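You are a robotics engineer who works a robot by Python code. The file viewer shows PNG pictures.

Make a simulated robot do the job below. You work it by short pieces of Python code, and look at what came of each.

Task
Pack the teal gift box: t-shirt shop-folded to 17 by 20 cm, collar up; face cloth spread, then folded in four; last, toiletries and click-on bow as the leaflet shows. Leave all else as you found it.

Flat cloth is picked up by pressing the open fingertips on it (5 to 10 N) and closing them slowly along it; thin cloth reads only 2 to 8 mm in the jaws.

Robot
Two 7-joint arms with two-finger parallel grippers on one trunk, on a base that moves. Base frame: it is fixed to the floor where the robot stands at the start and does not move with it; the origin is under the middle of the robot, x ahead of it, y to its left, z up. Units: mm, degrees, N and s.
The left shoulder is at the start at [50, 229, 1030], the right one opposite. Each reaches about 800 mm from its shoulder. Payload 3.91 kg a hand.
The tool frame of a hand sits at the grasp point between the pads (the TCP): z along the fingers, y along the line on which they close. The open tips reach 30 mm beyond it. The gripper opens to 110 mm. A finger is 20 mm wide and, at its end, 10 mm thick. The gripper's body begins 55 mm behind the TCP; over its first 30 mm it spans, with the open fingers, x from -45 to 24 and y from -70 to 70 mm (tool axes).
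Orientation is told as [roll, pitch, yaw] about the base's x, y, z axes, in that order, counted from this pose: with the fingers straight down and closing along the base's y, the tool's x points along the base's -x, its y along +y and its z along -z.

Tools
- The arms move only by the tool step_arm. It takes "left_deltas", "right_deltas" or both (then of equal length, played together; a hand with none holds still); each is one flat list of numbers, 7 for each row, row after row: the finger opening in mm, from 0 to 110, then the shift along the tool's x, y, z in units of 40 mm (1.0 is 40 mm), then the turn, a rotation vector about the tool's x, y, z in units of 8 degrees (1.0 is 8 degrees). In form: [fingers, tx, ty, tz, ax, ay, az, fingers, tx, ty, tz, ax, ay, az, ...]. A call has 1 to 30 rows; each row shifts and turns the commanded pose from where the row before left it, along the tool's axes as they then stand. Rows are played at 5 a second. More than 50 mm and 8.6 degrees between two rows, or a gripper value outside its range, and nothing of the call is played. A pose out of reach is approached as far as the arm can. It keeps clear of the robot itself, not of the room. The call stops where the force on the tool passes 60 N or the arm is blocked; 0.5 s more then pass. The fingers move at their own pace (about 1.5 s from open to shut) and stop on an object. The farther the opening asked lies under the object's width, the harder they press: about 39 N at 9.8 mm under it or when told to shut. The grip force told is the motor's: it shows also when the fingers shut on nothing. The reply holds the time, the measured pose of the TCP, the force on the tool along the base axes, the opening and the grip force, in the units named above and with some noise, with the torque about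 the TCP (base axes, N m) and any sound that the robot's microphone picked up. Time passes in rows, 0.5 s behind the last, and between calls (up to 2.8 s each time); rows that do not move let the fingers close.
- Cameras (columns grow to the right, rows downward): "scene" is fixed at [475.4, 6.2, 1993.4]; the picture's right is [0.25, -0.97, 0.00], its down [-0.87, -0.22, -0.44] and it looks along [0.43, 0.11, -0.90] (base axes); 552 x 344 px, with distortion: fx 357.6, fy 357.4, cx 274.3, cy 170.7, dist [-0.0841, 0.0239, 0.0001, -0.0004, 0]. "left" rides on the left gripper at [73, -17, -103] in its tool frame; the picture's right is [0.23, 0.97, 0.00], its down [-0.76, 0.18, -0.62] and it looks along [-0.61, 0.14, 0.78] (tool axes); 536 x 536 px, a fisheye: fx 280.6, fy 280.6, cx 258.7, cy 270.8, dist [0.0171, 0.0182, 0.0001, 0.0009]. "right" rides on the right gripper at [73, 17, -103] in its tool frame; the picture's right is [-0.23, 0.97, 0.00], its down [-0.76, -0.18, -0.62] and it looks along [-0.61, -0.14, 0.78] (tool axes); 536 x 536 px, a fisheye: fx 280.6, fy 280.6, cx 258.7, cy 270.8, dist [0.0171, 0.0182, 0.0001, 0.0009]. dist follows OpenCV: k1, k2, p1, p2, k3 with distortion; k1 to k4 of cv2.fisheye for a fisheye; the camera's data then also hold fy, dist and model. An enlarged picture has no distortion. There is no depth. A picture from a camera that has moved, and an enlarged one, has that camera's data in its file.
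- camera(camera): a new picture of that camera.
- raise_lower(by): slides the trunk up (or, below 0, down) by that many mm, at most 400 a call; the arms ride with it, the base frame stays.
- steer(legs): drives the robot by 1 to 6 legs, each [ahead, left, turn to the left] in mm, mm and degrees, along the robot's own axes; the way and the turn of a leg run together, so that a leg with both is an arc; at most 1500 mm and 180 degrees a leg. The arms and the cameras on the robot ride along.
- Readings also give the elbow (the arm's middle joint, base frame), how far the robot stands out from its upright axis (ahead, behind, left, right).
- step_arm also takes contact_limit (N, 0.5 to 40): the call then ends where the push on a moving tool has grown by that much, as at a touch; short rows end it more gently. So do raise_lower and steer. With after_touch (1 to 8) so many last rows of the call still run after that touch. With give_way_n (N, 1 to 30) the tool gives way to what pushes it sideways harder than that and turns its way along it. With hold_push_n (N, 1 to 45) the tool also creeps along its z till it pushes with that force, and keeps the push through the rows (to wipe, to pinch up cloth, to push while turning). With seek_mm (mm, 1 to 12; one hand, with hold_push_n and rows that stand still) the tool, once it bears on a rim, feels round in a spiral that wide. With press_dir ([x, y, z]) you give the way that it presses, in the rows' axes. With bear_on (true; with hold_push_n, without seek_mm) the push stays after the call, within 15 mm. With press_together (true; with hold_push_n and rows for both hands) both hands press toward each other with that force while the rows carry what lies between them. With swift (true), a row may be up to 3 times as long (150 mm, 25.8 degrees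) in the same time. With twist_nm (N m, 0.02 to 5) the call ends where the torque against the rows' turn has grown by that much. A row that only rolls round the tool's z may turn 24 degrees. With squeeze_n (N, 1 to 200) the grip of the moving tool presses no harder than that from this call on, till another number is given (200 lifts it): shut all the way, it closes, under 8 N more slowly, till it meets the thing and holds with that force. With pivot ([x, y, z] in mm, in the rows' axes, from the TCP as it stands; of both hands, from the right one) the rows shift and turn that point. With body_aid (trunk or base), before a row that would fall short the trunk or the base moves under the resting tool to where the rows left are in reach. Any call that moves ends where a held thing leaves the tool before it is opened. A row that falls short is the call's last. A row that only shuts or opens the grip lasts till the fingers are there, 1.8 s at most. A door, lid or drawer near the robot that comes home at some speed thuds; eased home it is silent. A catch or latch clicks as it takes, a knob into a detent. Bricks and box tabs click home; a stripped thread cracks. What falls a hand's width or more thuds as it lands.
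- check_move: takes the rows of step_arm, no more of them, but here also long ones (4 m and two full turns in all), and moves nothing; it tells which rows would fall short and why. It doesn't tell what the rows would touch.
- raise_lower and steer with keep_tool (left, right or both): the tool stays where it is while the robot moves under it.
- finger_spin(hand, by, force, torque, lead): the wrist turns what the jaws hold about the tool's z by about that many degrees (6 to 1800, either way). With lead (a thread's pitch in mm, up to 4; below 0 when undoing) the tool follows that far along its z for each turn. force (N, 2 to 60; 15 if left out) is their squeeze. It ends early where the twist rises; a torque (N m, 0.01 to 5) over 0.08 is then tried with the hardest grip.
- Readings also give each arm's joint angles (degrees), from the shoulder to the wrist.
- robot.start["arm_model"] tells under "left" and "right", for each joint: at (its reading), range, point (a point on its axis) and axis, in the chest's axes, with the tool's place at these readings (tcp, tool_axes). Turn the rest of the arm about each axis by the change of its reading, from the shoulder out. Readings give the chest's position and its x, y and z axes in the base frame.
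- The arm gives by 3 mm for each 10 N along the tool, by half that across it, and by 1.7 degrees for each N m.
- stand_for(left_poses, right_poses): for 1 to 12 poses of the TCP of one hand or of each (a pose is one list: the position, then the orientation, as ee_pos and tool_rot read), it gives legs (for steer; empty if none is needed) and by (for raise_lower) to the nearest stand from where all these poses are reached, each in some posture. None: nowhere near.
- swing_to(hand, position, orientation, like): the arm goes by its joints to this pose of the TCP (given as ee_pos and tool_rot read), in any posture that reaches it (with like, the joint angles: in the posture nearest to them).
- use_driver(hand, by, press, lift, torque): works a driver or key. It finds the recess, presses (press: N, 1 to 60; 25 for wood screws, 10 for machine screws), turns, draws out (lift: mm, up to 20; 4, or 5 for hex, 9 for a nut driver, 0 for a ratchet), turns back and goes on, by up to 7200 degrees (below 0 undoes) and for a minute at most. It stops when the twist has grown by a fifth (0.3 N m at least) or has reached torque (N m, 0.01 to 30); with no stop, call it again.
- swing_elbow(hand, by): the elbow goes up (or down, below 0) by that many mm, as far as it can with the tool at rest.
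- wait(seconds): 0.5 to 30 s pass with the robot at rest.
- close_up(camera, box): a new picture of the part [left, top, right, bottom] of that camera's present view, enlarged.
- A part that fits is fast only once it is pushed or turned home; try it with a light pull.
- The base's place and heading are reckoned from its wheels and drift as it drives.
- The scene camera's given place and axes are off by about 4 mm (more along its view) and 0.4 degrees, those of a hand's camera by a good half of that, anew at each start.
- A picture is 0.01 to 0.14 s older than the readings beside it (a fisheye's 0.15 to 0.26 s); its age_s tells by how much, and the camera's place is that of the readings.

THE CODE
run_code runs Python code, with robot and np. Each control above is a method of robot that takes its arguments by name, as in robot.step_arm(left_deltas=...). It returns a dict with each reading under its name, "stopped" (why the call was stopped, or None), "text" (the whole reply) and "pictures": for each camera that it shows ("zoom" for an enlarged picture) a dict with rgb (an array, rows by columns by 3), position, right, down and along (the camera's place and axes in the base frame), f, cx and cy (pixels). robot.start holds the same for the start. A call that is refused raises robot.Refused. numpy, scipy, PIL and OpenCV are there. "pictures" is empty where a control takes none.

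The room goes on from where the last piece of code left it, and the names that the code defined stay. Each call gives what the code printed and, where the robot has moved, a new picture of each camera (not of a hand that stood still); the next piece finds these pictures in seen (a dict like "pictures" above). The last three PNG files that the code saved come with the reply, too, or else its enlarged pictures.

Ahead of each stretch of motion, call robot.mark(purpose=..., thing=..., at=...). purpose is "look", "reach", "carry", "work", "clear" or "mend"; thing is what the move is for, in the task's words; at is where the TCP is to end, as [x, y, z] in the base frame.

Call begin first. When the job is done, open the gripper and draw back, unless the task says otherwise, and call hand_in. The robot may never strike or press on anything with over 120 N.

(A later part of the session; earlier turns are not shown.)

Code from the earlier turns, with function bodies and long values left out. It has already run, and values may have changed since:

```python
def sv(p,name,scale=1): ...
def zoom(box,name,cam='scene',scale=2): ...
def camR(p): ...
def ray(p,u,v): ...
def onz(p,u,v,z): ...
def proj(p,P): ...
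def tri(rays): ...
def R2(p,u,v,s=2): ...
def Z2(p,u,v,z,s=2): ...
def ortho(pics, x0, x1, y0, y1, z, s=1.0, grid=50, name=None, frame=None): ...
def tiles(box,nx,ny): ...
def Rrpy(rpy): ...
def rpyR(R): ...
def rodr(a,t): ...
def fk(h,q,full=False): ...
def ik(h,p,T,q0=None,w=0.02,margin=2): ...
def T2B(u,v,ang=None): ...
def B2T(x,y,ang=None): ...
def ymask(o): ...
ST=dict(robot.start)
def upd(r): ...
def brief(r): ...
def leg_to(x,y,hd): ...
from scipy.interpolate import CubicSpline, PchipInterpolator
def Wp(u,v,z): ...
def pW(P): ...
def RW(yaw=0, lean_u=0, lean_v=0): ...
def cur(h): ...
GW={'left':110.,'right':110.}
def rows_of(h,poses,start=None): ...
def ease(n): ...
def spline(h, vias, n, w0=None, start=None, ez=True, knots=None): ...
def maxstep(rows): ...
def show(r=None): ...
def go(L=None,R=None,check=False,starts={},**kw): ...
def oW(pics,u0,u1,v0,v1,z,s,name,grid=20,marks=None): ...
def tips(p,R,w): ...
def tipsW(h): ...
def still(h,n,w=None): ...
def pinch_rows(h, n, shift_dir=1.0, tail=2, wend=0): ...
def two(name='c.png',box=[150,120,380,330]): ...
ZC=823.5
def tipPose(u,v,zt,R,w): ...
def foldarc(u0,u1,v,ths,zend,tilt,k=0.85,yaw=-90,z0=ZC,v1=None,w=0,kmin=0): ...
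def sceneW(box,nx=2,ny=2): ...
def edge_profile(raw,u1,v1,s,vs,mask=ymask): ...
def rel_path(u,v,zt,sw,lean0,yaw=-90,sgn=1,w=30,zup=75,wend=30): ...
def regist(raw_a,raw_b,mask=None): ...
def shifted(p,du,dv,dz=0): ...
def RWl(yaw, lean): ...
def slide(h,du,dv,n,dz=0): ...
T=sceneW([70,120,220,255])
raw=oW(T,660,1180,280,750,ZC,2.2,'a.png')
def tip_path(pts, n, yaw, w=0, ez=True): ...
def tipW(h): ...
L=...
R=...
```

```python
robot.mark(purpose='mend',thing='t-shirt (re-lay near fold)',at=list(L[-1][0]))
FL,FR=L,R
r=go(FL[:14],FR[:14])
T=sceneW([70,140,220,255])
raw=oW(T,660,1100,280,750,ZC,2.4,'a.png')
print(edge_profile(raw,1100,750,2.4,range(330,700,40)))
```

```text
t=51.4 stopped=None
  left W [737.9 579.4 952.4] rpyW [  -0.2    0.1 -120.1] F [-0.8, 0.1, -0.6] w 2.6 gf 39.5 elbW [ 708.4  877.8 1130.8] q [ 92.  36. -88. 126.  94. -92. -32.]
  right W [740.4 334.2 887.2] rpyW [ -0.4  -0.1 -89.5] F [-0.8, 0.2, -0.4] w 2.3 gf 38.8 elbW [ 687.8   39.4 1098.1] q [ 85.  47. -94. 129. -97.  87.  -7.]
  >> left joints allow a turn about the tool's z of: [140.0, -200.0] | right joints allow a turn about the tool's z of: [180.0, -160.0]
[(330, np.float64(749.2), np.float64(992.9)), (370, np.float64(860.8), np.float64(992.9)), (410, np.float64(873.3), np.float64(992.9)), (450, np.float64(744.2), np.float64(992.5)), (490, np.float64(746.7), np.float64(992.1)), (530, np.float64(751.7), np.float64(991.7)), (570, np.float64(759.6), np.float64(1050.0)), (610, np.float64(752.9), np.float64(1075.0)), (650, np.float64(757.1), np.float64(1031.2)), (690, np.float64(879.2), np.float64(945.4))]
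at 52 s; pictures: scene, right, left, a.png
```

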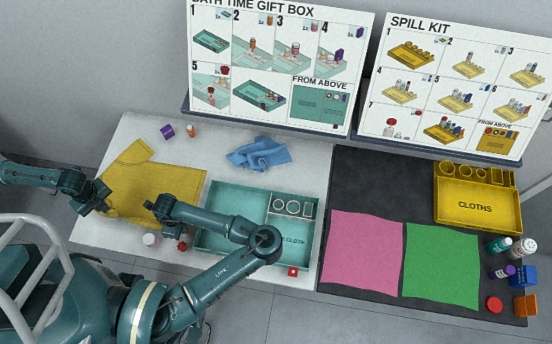

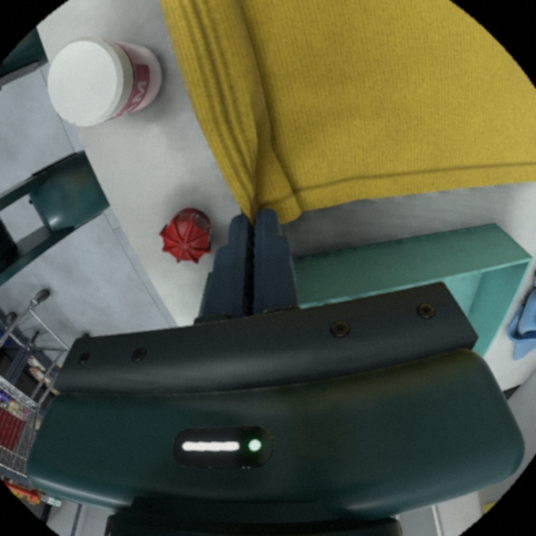

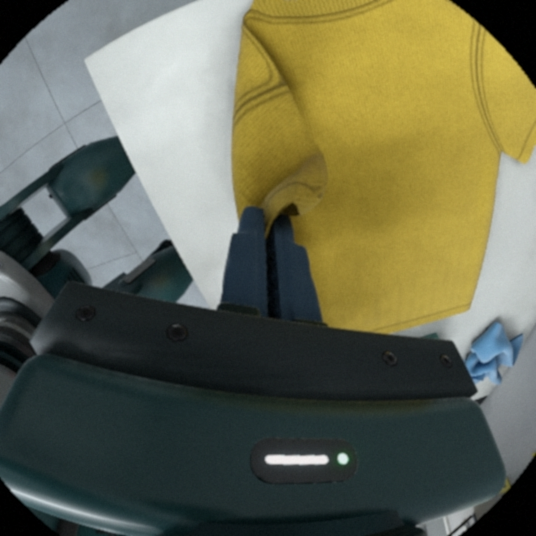

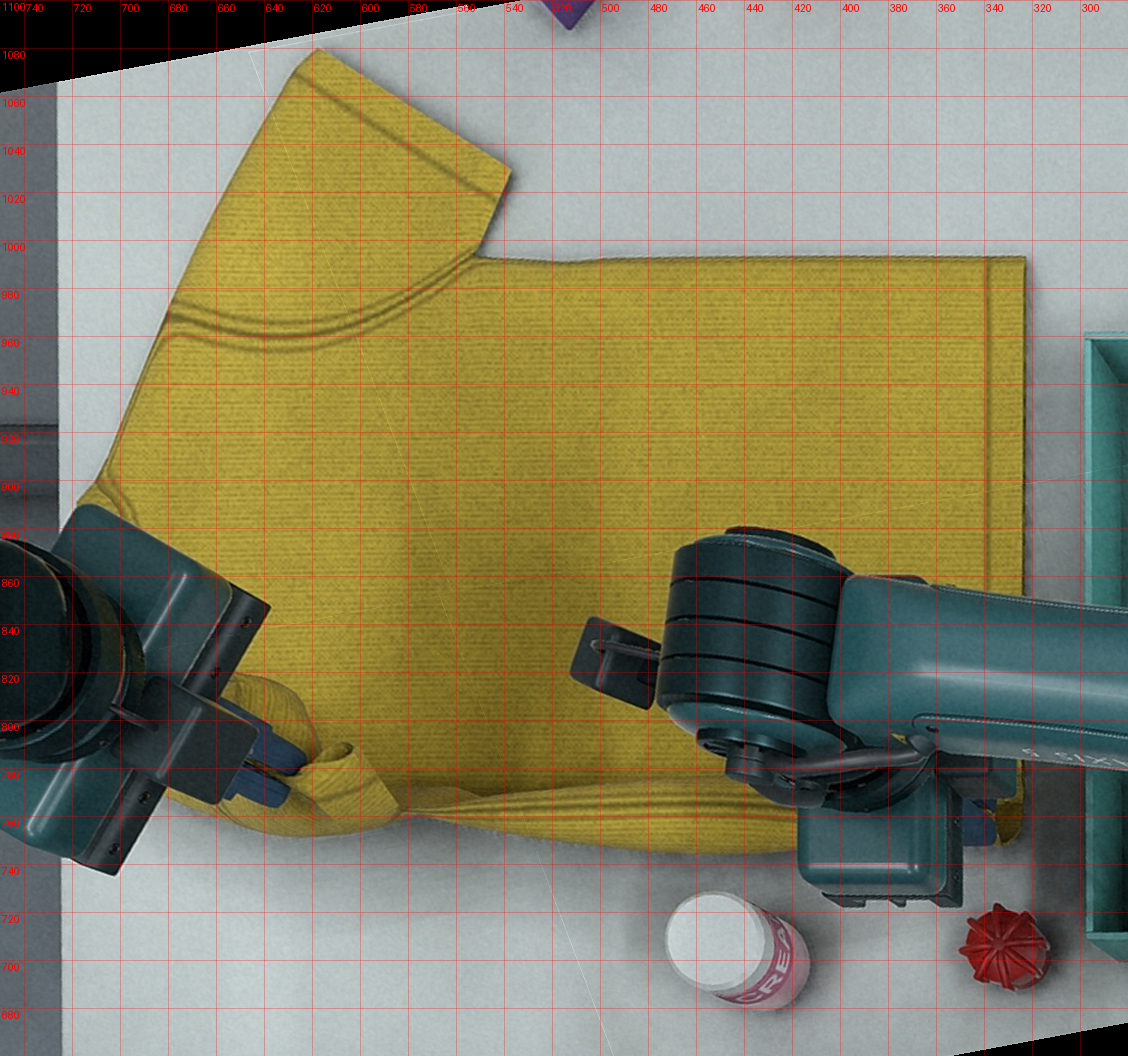

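```python
L=tip_path([[738,579,99,0],[752,579,94,-8],[786,579,65,-22],[817,579,34,-33],[834,579,14,-38]],14,-120)
R=tip_path([[740,335,34,0],[747,335,34,-8],[759,335,28,-22],[769,335,20,-33],[775,335,14,-38]],14,-90)
r=go(L,R)
T=sceneW([70,140,220,255])
raw=oW(T,660,1100,280,750,ZC,2.4,'a.png')
print(edge_profile(raw,1100,750,2.4,range(330,700,40)))
two(box=[100,20,480,330])
```

```text
t=54.7 stopped=None
  left W [849.1 570.1 861.1] rpyW [ -37.8   -0.2 -120.1] F [-0.4, 0.2, -0.8] w 2.6 gf 38.9 elbW [ 759.7  726.  1103.1] q [  88.    6. -110.   61.  113. -107.  -68.]
  right W [793.9 335.1 860.7] rpyW [-37.9   0.1 -90.1] F [-0.8, 0.6, -0.3] w 2.3 gf 38.5 elbW [ 727.9  101.8 1065.8] q [ 79.  32. -94.  86. -67. 102. -34.]
  >> left joints allow a turn about the tool's z of: [100.0, -250.0] | right joints allow a turn about the tool's z of: [230.0, -140.0]
[(330, np.float64(757.5), np.float64(860.8)), (370, np.float64(755.4), np.float64(832.1)), (410, np.float64(755.0), np.float64(916.2)), (450, np.float64(754.6), np.float64(992.9)), (490, np.float64(754.2), np.float64(992.1)), (530, np.float64(754.6), np.float64(991.7)), (570, np.float64(756.2), np.float64(1027.9)), (610, np.float64(756.7), np.float64(871.2)), (650, np.float64(758.8), np.float64(982.9)), (690, np.float64(763.3), np.float64(946.2))]
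at 55 s; pictures: scene, right, left, a.png, c.png
```

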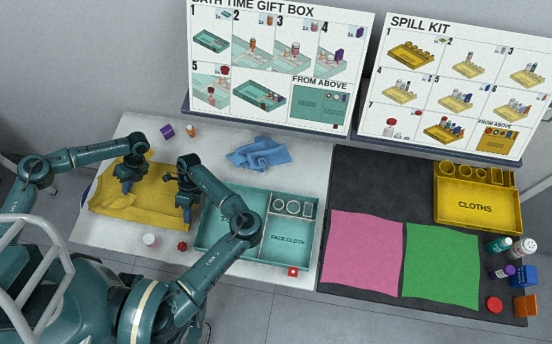

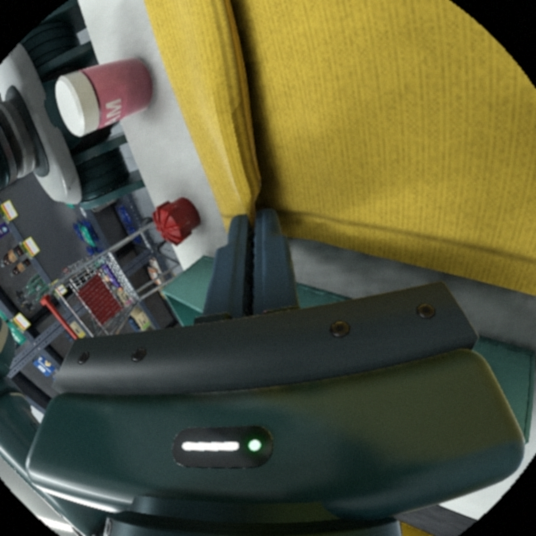

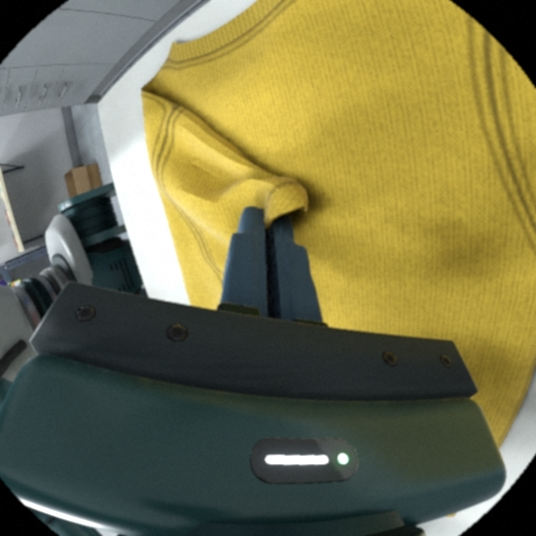

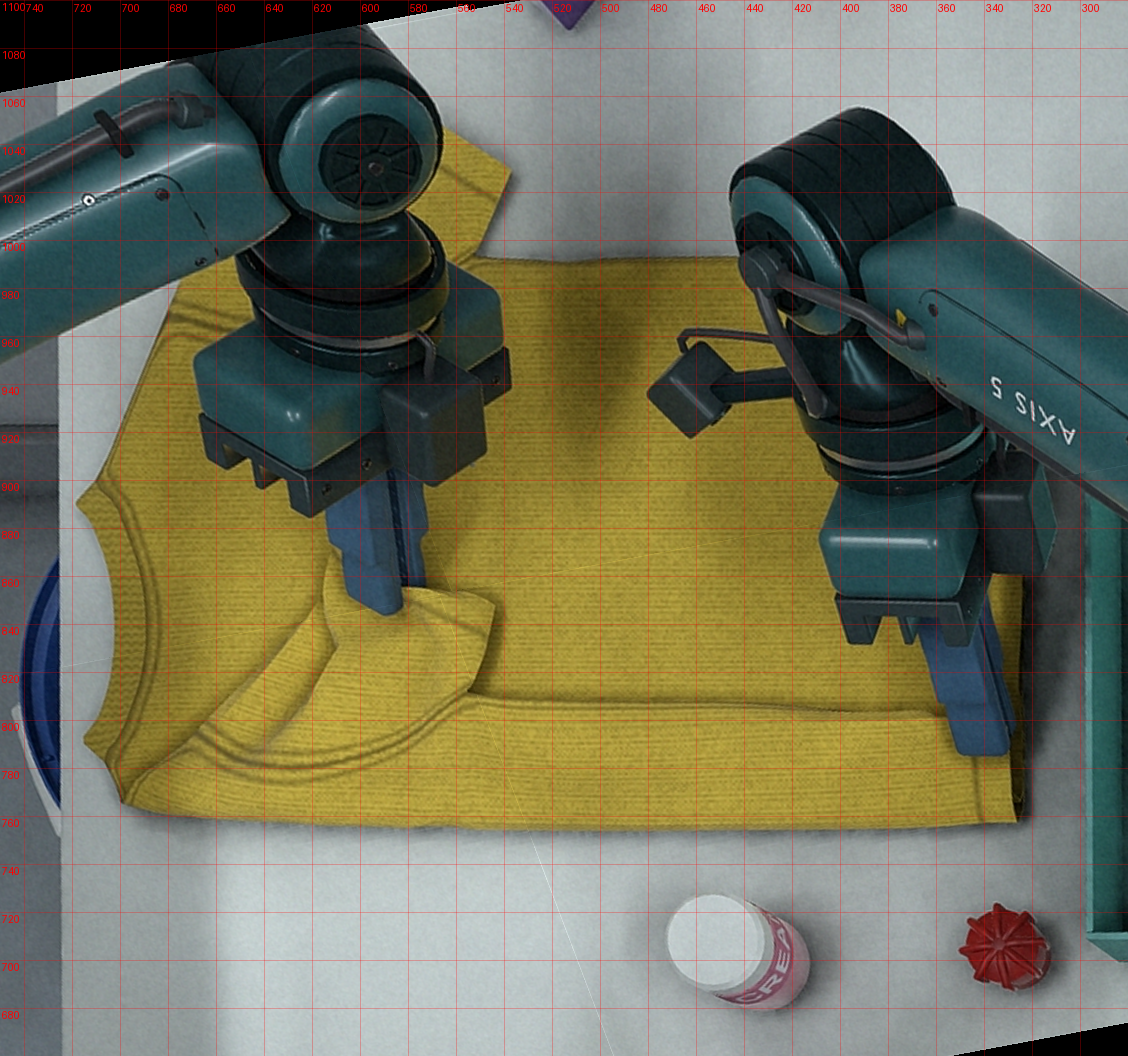

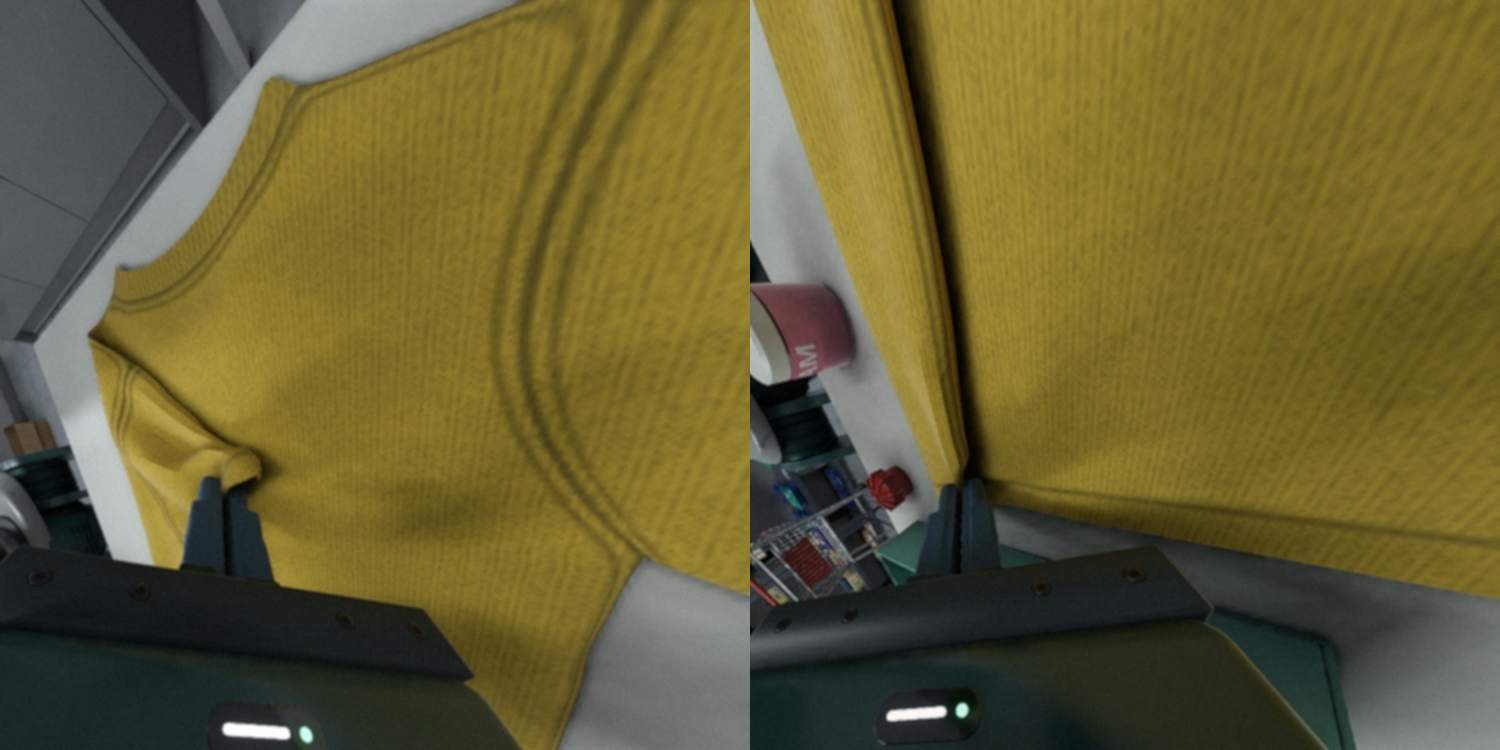

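```python
def release_rows(u,v,h,yaw,lean,sgn,w=12,out=26):
    # sgn=+1: the lower finger is on the tool's +y side and the hand leaves toward +y
    R=RWl(yaw,lean); a=np.radians(yaw+90); d=np.array([np.cos(a),np.sin(a)])*sgn; rows=[]
    p=tipPose(u,v,ZC+h,R,0)[0]
    for ww in (6,w): rows.append((p-sgn*R[:,1]*(ww-3)/2,R,ww))
    p=rows[-1][0]
    for f,dz in((0.3,0),(0.65,1),(1.0,4)): rows.append((p+Wp(d[0]*out*f,d[1]*out*f,dz),R,w))
    return rows
robot.mark(purpose='mend',thing='t-shirt (re-lay near fold)',at=list(Wp(858,570,858)))
L=[tipPose(838,580,ZC+12.5,RWl(-120,-38),0),tipPose(842,581,ZC+11,RWl(-120,-38),0)]+release_rows(842,581,11,-120,-38,1)
R=[tipPose(779,335,ZC+13,RWl(-90,-38),0),tipPose(783,335,ZC+11,RWl(-90,-38),0)]+release_rows(783,335,11,-90,-38,1)
L+=spline('left',[tipPose(905,575,ZC+45,RWl(-120,-18),24),tipPose(960,585,ZC+75,RWl(-120,0),28)],9,start=L[-1][:2],w0=12)
R+=spline('right',[tipPose(850,335,ZC+48,RWl(-90,-18),20),tipPose(940,335,ZC+75,RWl(-90,0),24)],9,start=R[-1][:2],w0=12)
go(L,R,check=True)
r=go(L,R)
T=sceneW([70,120,220,255])
raw=oW(T,660,1100,280,750,ZC,2.4,'a.png')
print(edge_profile(raw,1100,750,2.4,range(330,700,40)))
```

```text
{'left_deltas': array([16.3,  5.6]), 'right_deltas': array([23.8,  5.6])}
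every row is in reach
t=58.9 stopped=None
  left W [961.3 585.2 928.9] rpyW [  -0.2    0.1 -119.8] F [-0.1, 0.0, -0.6] w 28.1 gf 0.0 elbW [ 747.   791.9 1153. ] q [  97.   19. -103.   69.  100.  -83.  -72.]
  right W [940.  334.6 927.8] rpyW [ -0.2   0.2 -90.2] F [-0.6, 0.0, -0.2] w 24.8 gf 0.1 elbW [ 737.6  112.2 1119.9] q [ 90.  30. -90.  81. -90.  90. -38.]
  >> left joints allow a turn about the tool's z of: [100.0, -260.0] | right joints allow a turn about the tool's z of: [210.0, -130.0]
[(330, np.float64(760.0), np.float64(972.5)), (370, np.float64(757.9), np.float64(960.8)), (410, np.float64(757.9), np.float64(964.2)), (450, np.float64(758.3), np.float64(992.5)), (490, np.float64(759.2), np.float64(992.1)), (530, np.float64(760.8), np.float64(991.2)), (570, np.float64(760.4), np.float64(1050.0)), (610, np.float64(761.7), np.float64(1075.0)), (650, np.float64(764.6), np.float64(1021.7)), (690, np.float64(767.9), np.float64(1079.6))]
at 59 s; pictures: scene, right, left, a.png
```

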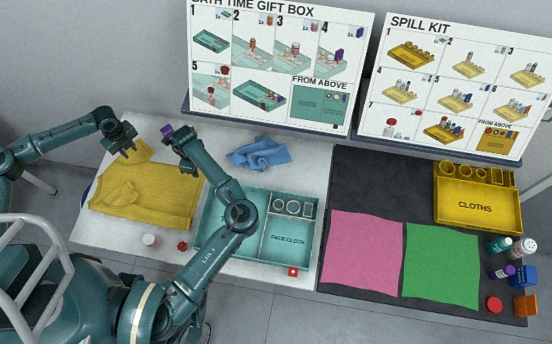

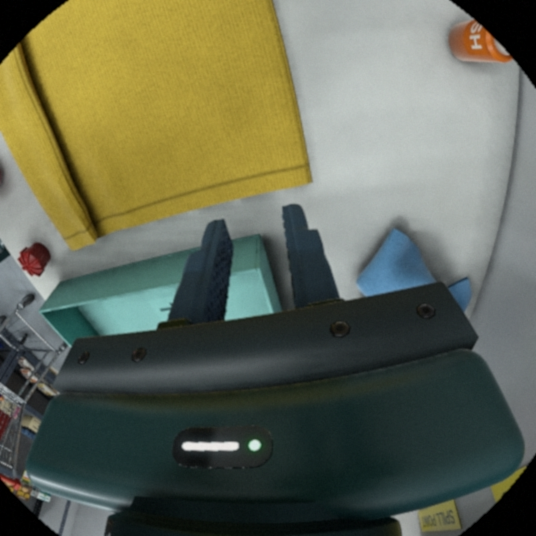

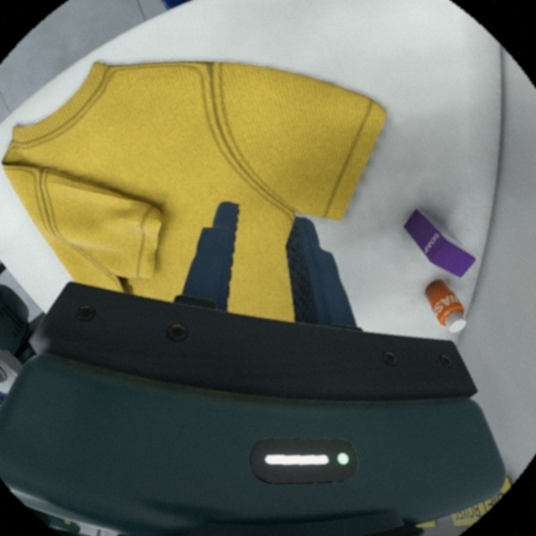

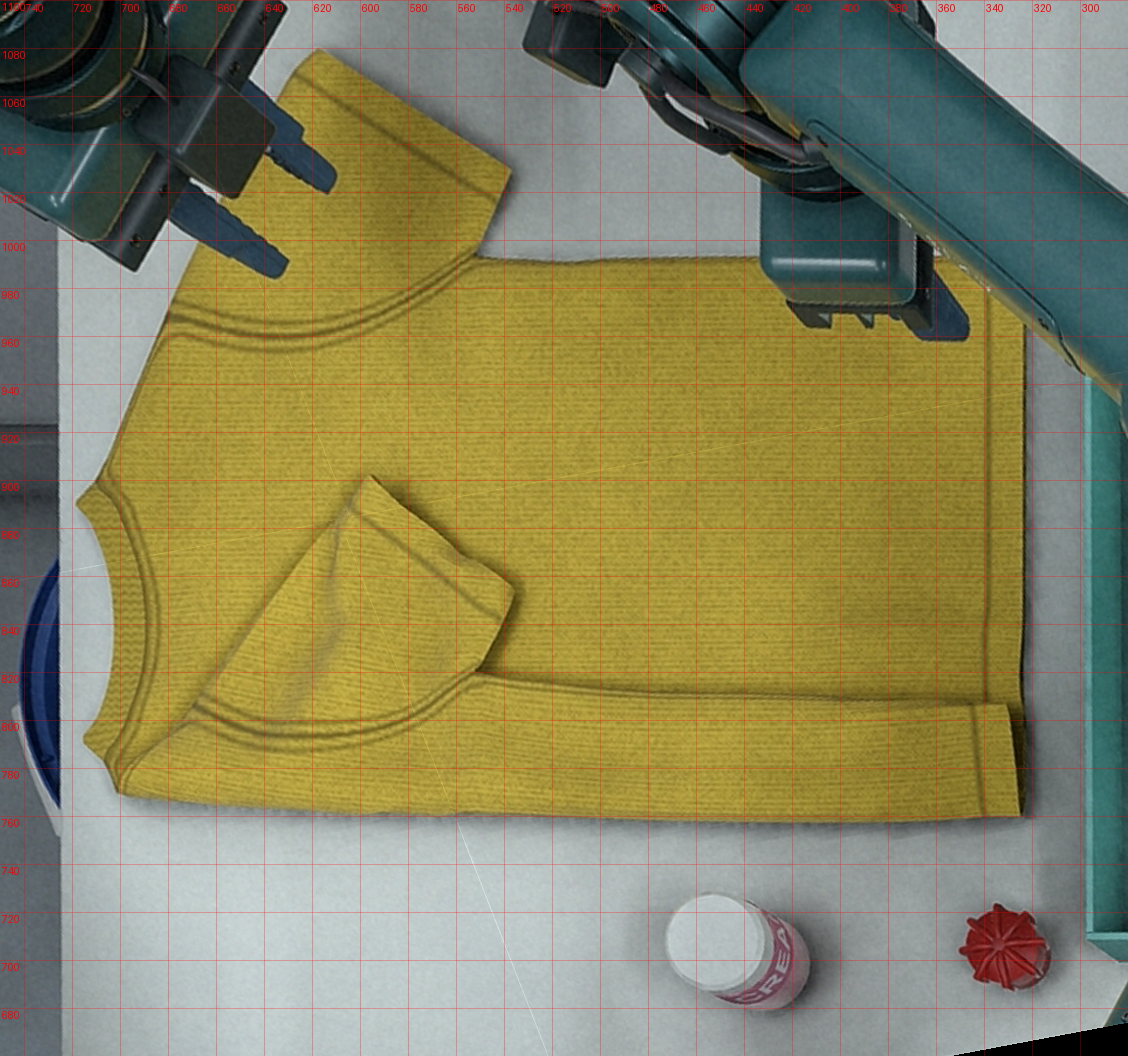

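```python
robot.mark(purpose='reach',thing='t-shirt (far sleeve and hem corner)',at=list(Wp(1036,580,854)))
r=upd(robot.steer(legs=[[38,0,0]])); show(r); print(ST['robot x, y, heading'],B2T(*ST['robot x, y, heading'][:2]))
def handview(h,u0,u1,v0,v1,z,s,name,marks=None,grid=20):
    p=robot.camera(camera=h)['pictures'][h]; pics=[p]
    # enlarged tiles over the region
    us=np.linspace(u0,u1,3); vs=np.linspace(v0,v1,3)
    for i in range(2):
        for j in range(2):
            P=np.array([Wp(a,b,z) for a in np.linspace(us[i],us[i+1],4) for b in np.linspace(vs[j],vs[j+1],4)])
            uv=np.clip(proj(p,P),0,535); l,t=uv.min(0)-3; rr,b=uv.max(0)+3; b=min(b,340)
            if rr-l>20 and b-t>20 and max(rr-l,b-t)<230:
                try: pics.append(robot.close_up(camera=h,box=[int(max(l,0)),int(max(t,0)),int(min(rr,536)),int(b)])['pictures']['zoom'])
                except Exception as e: pass
    return oW(pics,u0,u1,v0,v1,z,s,name,grid=grid,marks=tipsW(h) if marks is None else marks),p
raw,L5=handview('left',880,1120,500,740,ZC+1,3.5,'a.png')
raw,R5=handview('right',800,1040,270,510,ZC+1,3.5,'b.png')
```

```text
t=60.0 stopped=None
  left W [997.2 585.2 928.4] rpyW [  -0.2    0.1 -119.8] F [-0.5, 0.0, -0.6] w 28.1 gf 0.2 elbW [ 783.1  792.7 1153.2] q [  97.   19. -103.   69.  100.  -83.  -72.]
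  right W [976.3 335.3 928. ] rpyW [ -0.3   0.2 -90.2] F [-0.9, -0.4, -0.6] w 24.1 gf 0.0 elbW [ 773.8  112.9 1119.9] q [ 90.  30. -90.  81. -90.  90. -38.]
[408.1, 501.8, 4.8] (np.float64(439.2175005764154), np.float64(474.8018925693184))
at 60 s; pictures: scene, right, left, a.png, b.png
```

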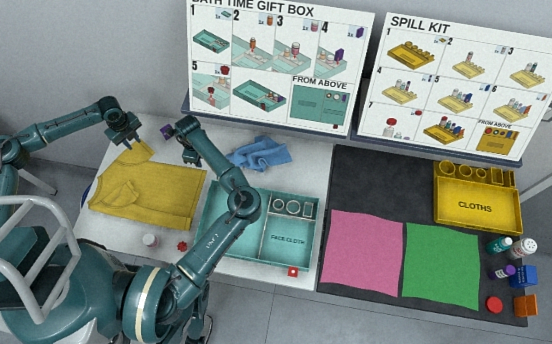

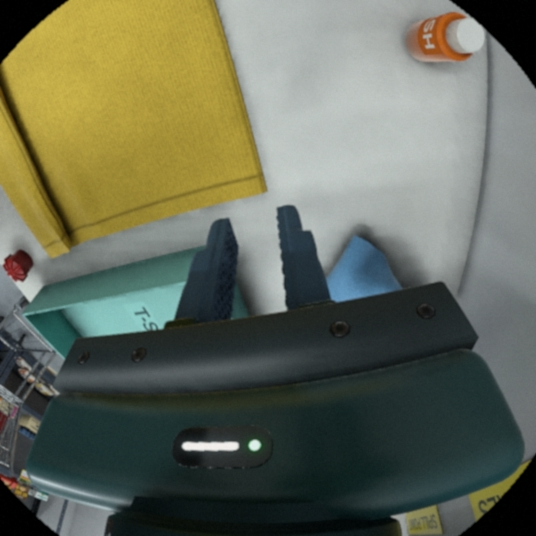

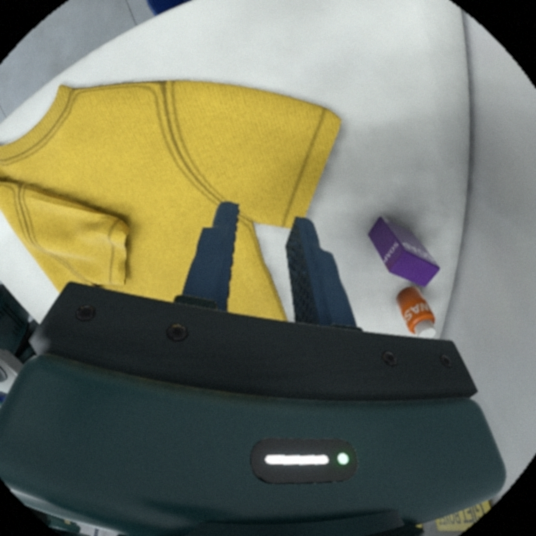

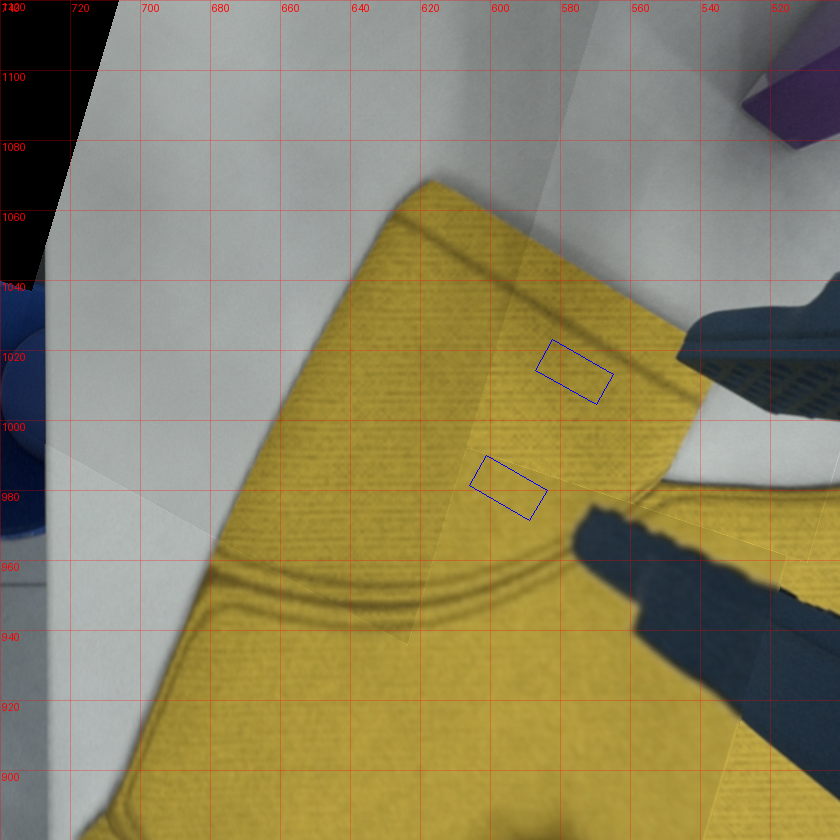

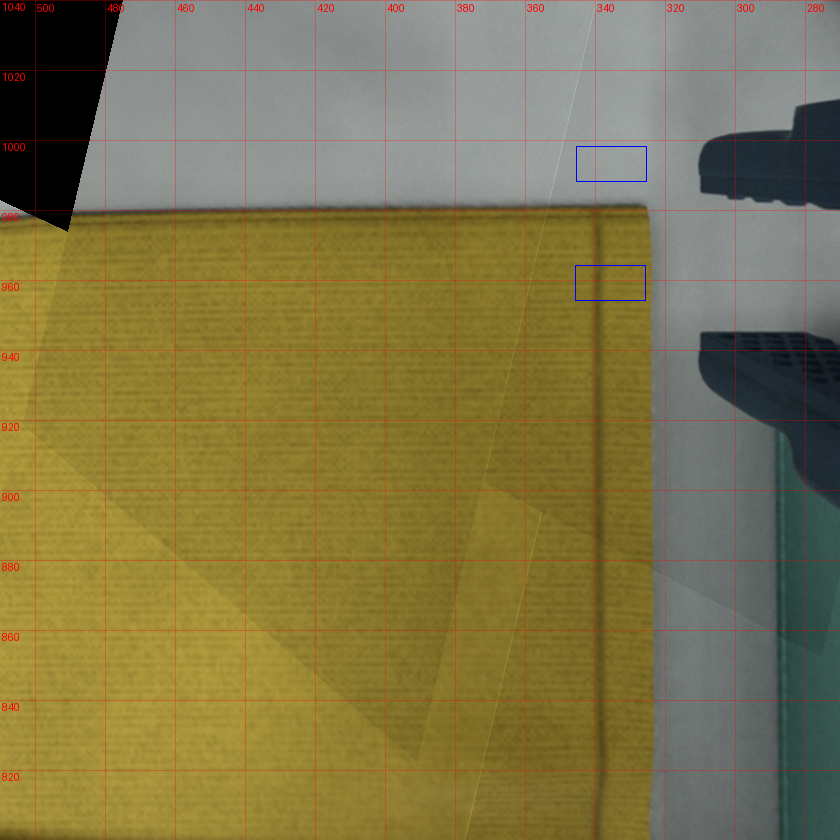

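```python
L=spline('left',[tipPose(1036,592.5,ZC+30,RWl(-120,-3),27),tipPose(1041,593.5,ZC+7,RWl(-120,-4),27)],7)
R=spline('right',[tipPose(974,337,ZC+30,RWl(-90,-3),24),tipPose(973,337,ZC+7,RWl(-90,-4),24)],7)
go(L,R,check=True)
r=go(L,R)
r=go(still('left',6),still('right',6),hold_push_n=5); two()
print(tipW('left'),tipW('right'))
```

```text
{'left_deltas': array([15.4,  0.7]), 'right_deltas': array([12.7,  0.8])}
every row is in reach
t=62.3 stopped=None
  left W [1042.8  592.   861.1] rpyW [  -3.8    0.1 -119.9] F [-0.6, 0.2, -0.5] w 28.1 gf 0.1 elbW [ 796.2  731.7 1103. ] q [  88.    8. -103.   42.   98.  -83.  -86.]
  right W [975.5 337.4 861.5] rpyW [ -3.6   0.  -89.9] F [-0.8, -0.1, -0.6] w 24.1 gf 0.0 elbW [ 777.5  124.9 1088. ] q [ 84.  28. -92.  76. -92.  86. -41.]
  >> left joints allow a turn about the tool's z of: [80.0, -260.0] | right joints allow a turn about the tool's z of: [210.0, -130.0]
t=63.7 stopped=None
  left W [1042.1  593.3  852.4] rpyW [  -3.5    0.2 -119.8] F [-0.8, 1.2, 6.0] w 27.7 gf 0.0 elbW [ 795.3  731.8 1098. ] q [  86.    7. -103.   42.   98.  -82.  -87.]
  right W [974.8 337.5 852.6] rpyW [ -3.9   0.  -89.9] F [-0.9, -1.1, 7.1] w 23.8 gf 0.0 elbW [ 778.5  126.6 1083. ] q [ 83.  28. -93.  75. -92.  85. -42.]
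  >> left joints allow a turn about the tool's z of: [80.0, -260.0] | right joints allow a turn about the tool's z of: [210.0, -130.0]
[1040.5  594.3   -1. ] [972.7 337.5  -0.8]
at 64 s; pictures: scene, right, left, c.png
```

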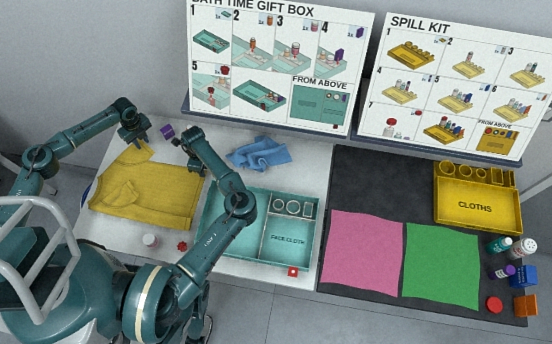

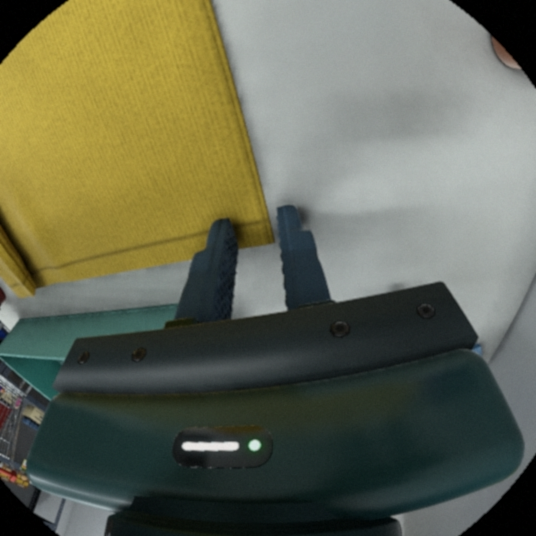

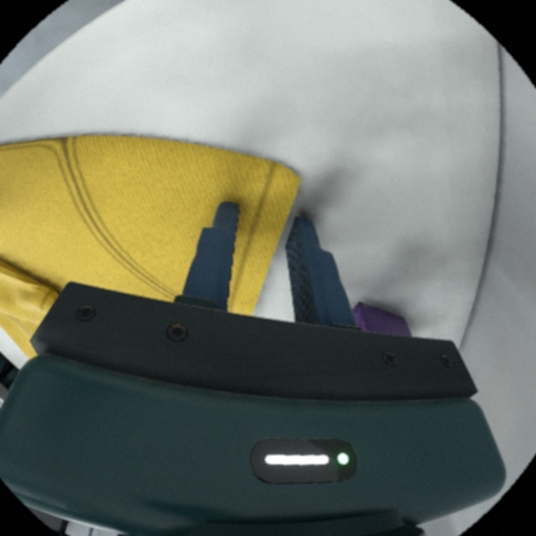

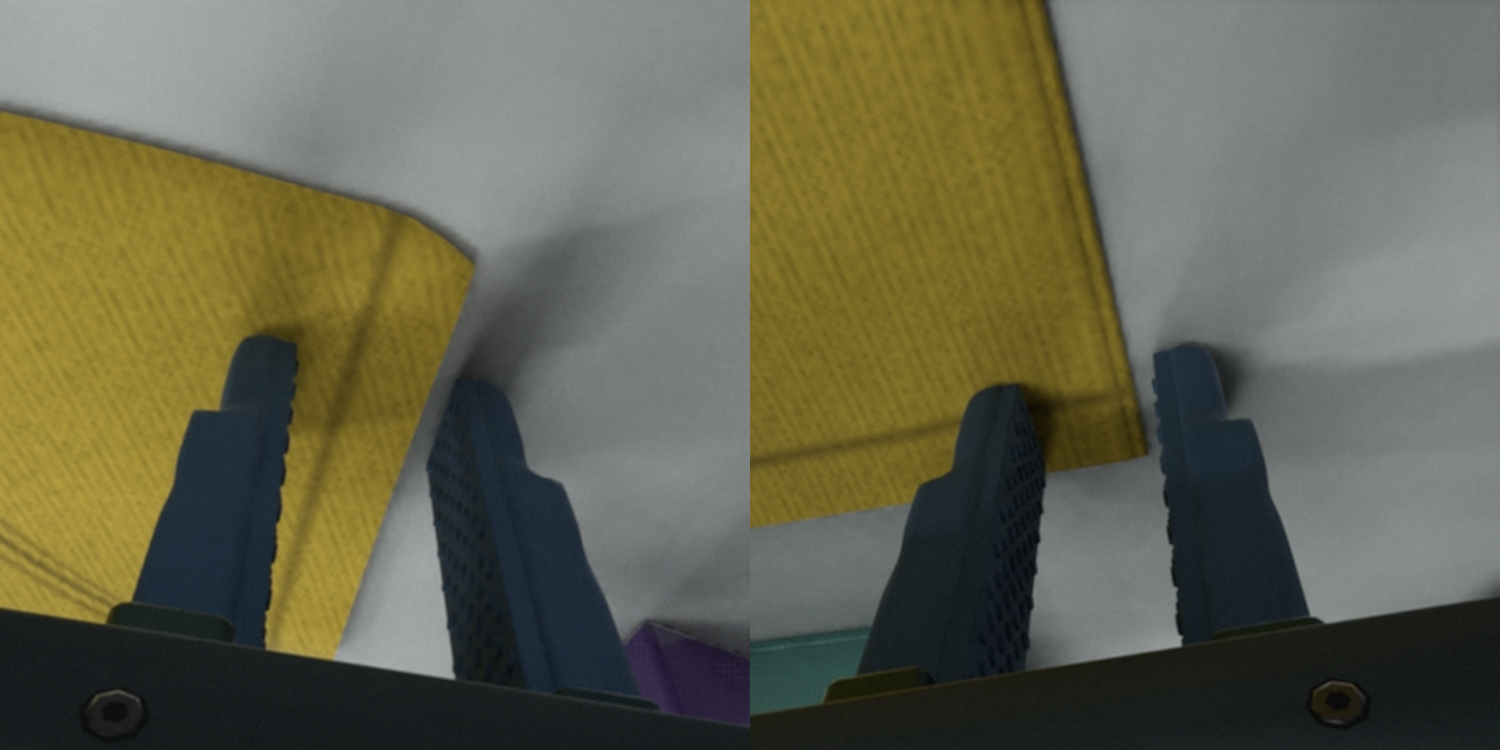

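```python
robot.mark(purpose='work',thing='t-shirt (pinch far side)',at=list(Wp(1031,599,853)))
r=go(pinch_rows('left',7,shift_dir=-1),pinch_rows('right',7,shift_dir=-1)); two()
print(tipW('left'),tipW('right'))
```

```text
t=66.2 stopped=None
  left W [1032.2  598.3  852.8] rpyW [  -4.1    0.  -120.2] F [-0.1, -0.3, 4.1] w 3.3 gf 38.7 elbW [ 794.   747.  1099.9] q [  87.   10. -103.   47.   97.  -82.  -84.]
  right W [964.8 338.2 853.1] rpyW [ -3.5   0.2 -89.8] F [0.7, 0.0, 6.6] w 2.0 gf 38.6 elbW [ 775.1  119.  1083. ] q [ 82.  29. -93.  79. -92.  85. -40.]
  >> left joints allow a turn about the tool's z of: [80.0, -260.0] | right joints allow a turn about the tool's z of: [210.0, -130.0]
[1030.3  599.4   -0.6] [963.  338.3  -0.3]
at 66 s; pictures: scene, right, left, c.png
```

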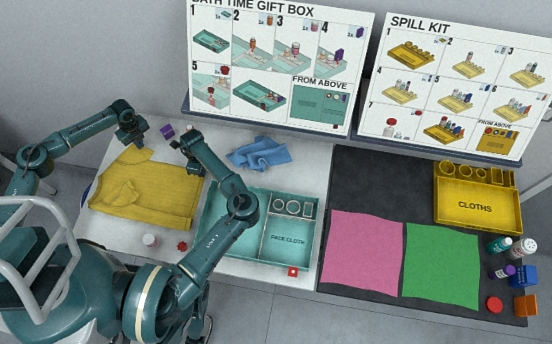

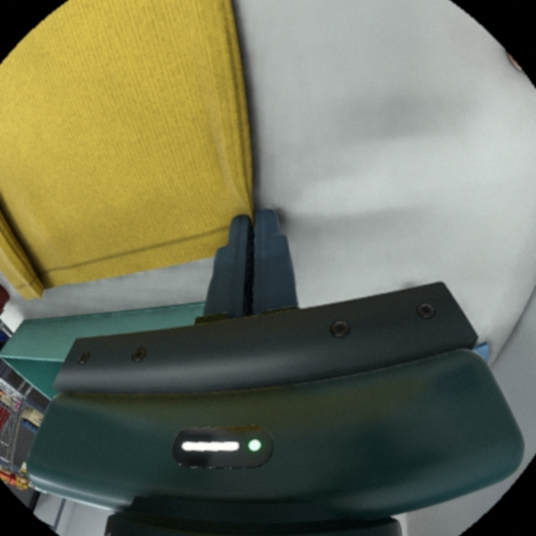

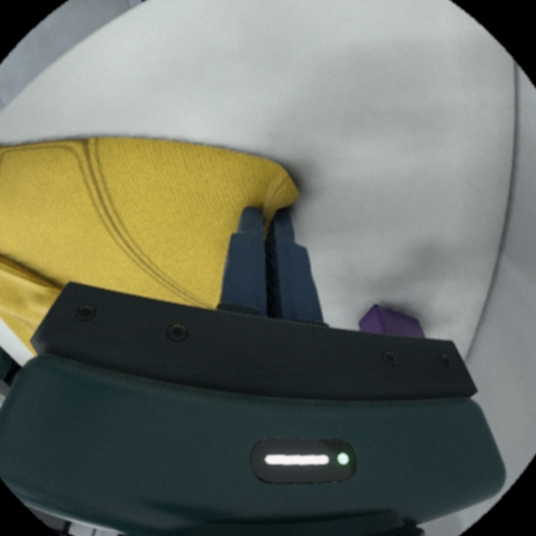

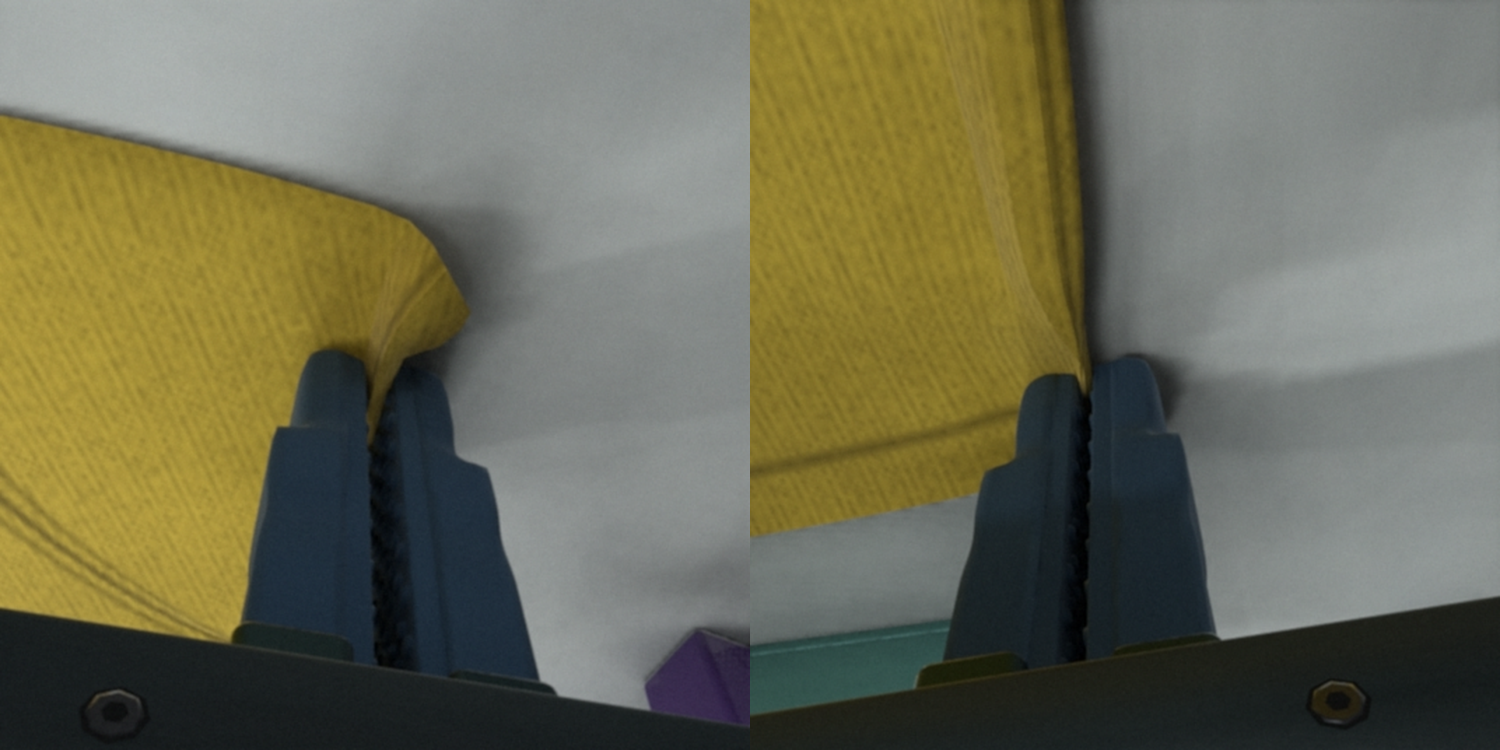

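```python
def tip_path2(pts,n,w=0,ez=True,z0=None):
    # rows: u,v,h,yaw,lean_u,lean_v
    pts=np.array(pts,float); k=np.linspace(0,1,len(pts)); s=ease(n) if ez else np.arange(1,n+1)/n
    q=CubicSpline(k,pts,bc_type='natural')(np.clip(s,0,1))
    return [tipPose(a[0],a[1],(ZC if z0 is None else z0)+a[2],RW(a[3],a[4],a[5]),w) for a in q]
L=tip_path2([[1030.3,599.4,0,-120,-3.5,2],[1000,600,42,-113,-3,7],[960,601,80,-103,0,12],[922,602,106,-92,4,16],[901,602,95,-80,12,18],[868,602,66,-70,22,19],[842,602,40,-63,30,19],[825,602,22,-60,33,19]],24)
R=tip_path2([[963,338.3,0,-90,-3.5,0],[953,338,16,-90,-3,0],[938,338,30,-90,0,0],[922,338,40,-90,5,0],[911,338,35,-90,14,0],[900,338,27,-90,25,0],[891,338,20,-90,34,0],[885.5,338,14,-90,38,0]],24)
go(L,R,check=True)
```

```text
{'left_deltas': array([20.1,  6.1]), 'right_deltas': array([8.4, 4.2])}
every row is in reach
at 66 s; pictures: scene
```

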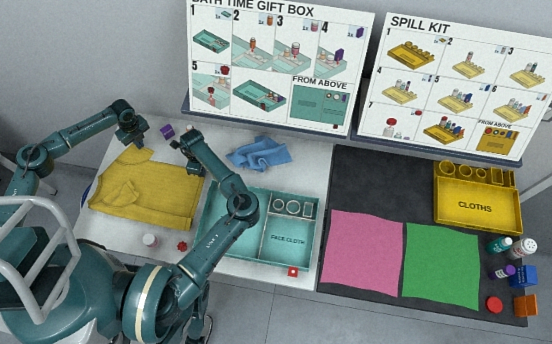

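```python
robot.mark(purpose='work',thing='t-shirt (fold far side in)',at=list(L[-1][0]))
r=go(L,R)
T=sceneW([70,130,220,255])
raw=oW(T,700,1020,280,750,ZC,2.6,'a.png')
print(edge_profile(raw,1020,750,2.6,range(330,700,40)))
two(box=[100,20,480,330])
```

```text
t=71.5 stopped=None
  left W [808.6 592.9 865.6] rpyW [ 38.1   0.  -60.1] F [-0.2, 0.0, -0.6] w 3.3 gf 39.3 elbW [ 783.9  790.6 1151.8] q [  98.   18. -120.  129.   55.  -95.   55.]
  right W [866.4 337.2 858.4] rpyW [ 37.3   0.  -90.3] F [-0.6, -0.5, -0.8] w 2.0 gf 38.8 elbW [ 725.5   44.9 1071.9] q [  79.   45. -103.  130. -147.   81.    6.]
  >> left joints allow a turn about the tool's z of: [250.0, -130.0] | right joints allow a turn about the tool's z of: [200.0, -210.0]
[(330, np.float64(758.8), np.float64(934.6)), (370, np.float64(757.3), np.float64(938.1)), (410, np.float64(757.7), np.float64(940.8)), (450, np.float64(758.1), np.float64(940.4)), (490, np.float64(758.8), np.float64(939.6)), (530, np.float64(760.0), np.float64(938.5)), (570, np.float64(760.4), np.float64(937.7)), (610, np.float64(796.5), np.float64(938.5)), (650, np.float64(882.3), np.float64(939.2)), (690, np.float64(828.1), np.float64(940.0))]
at 71 s; pictures: scene, right, left, a.png, c.png
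```

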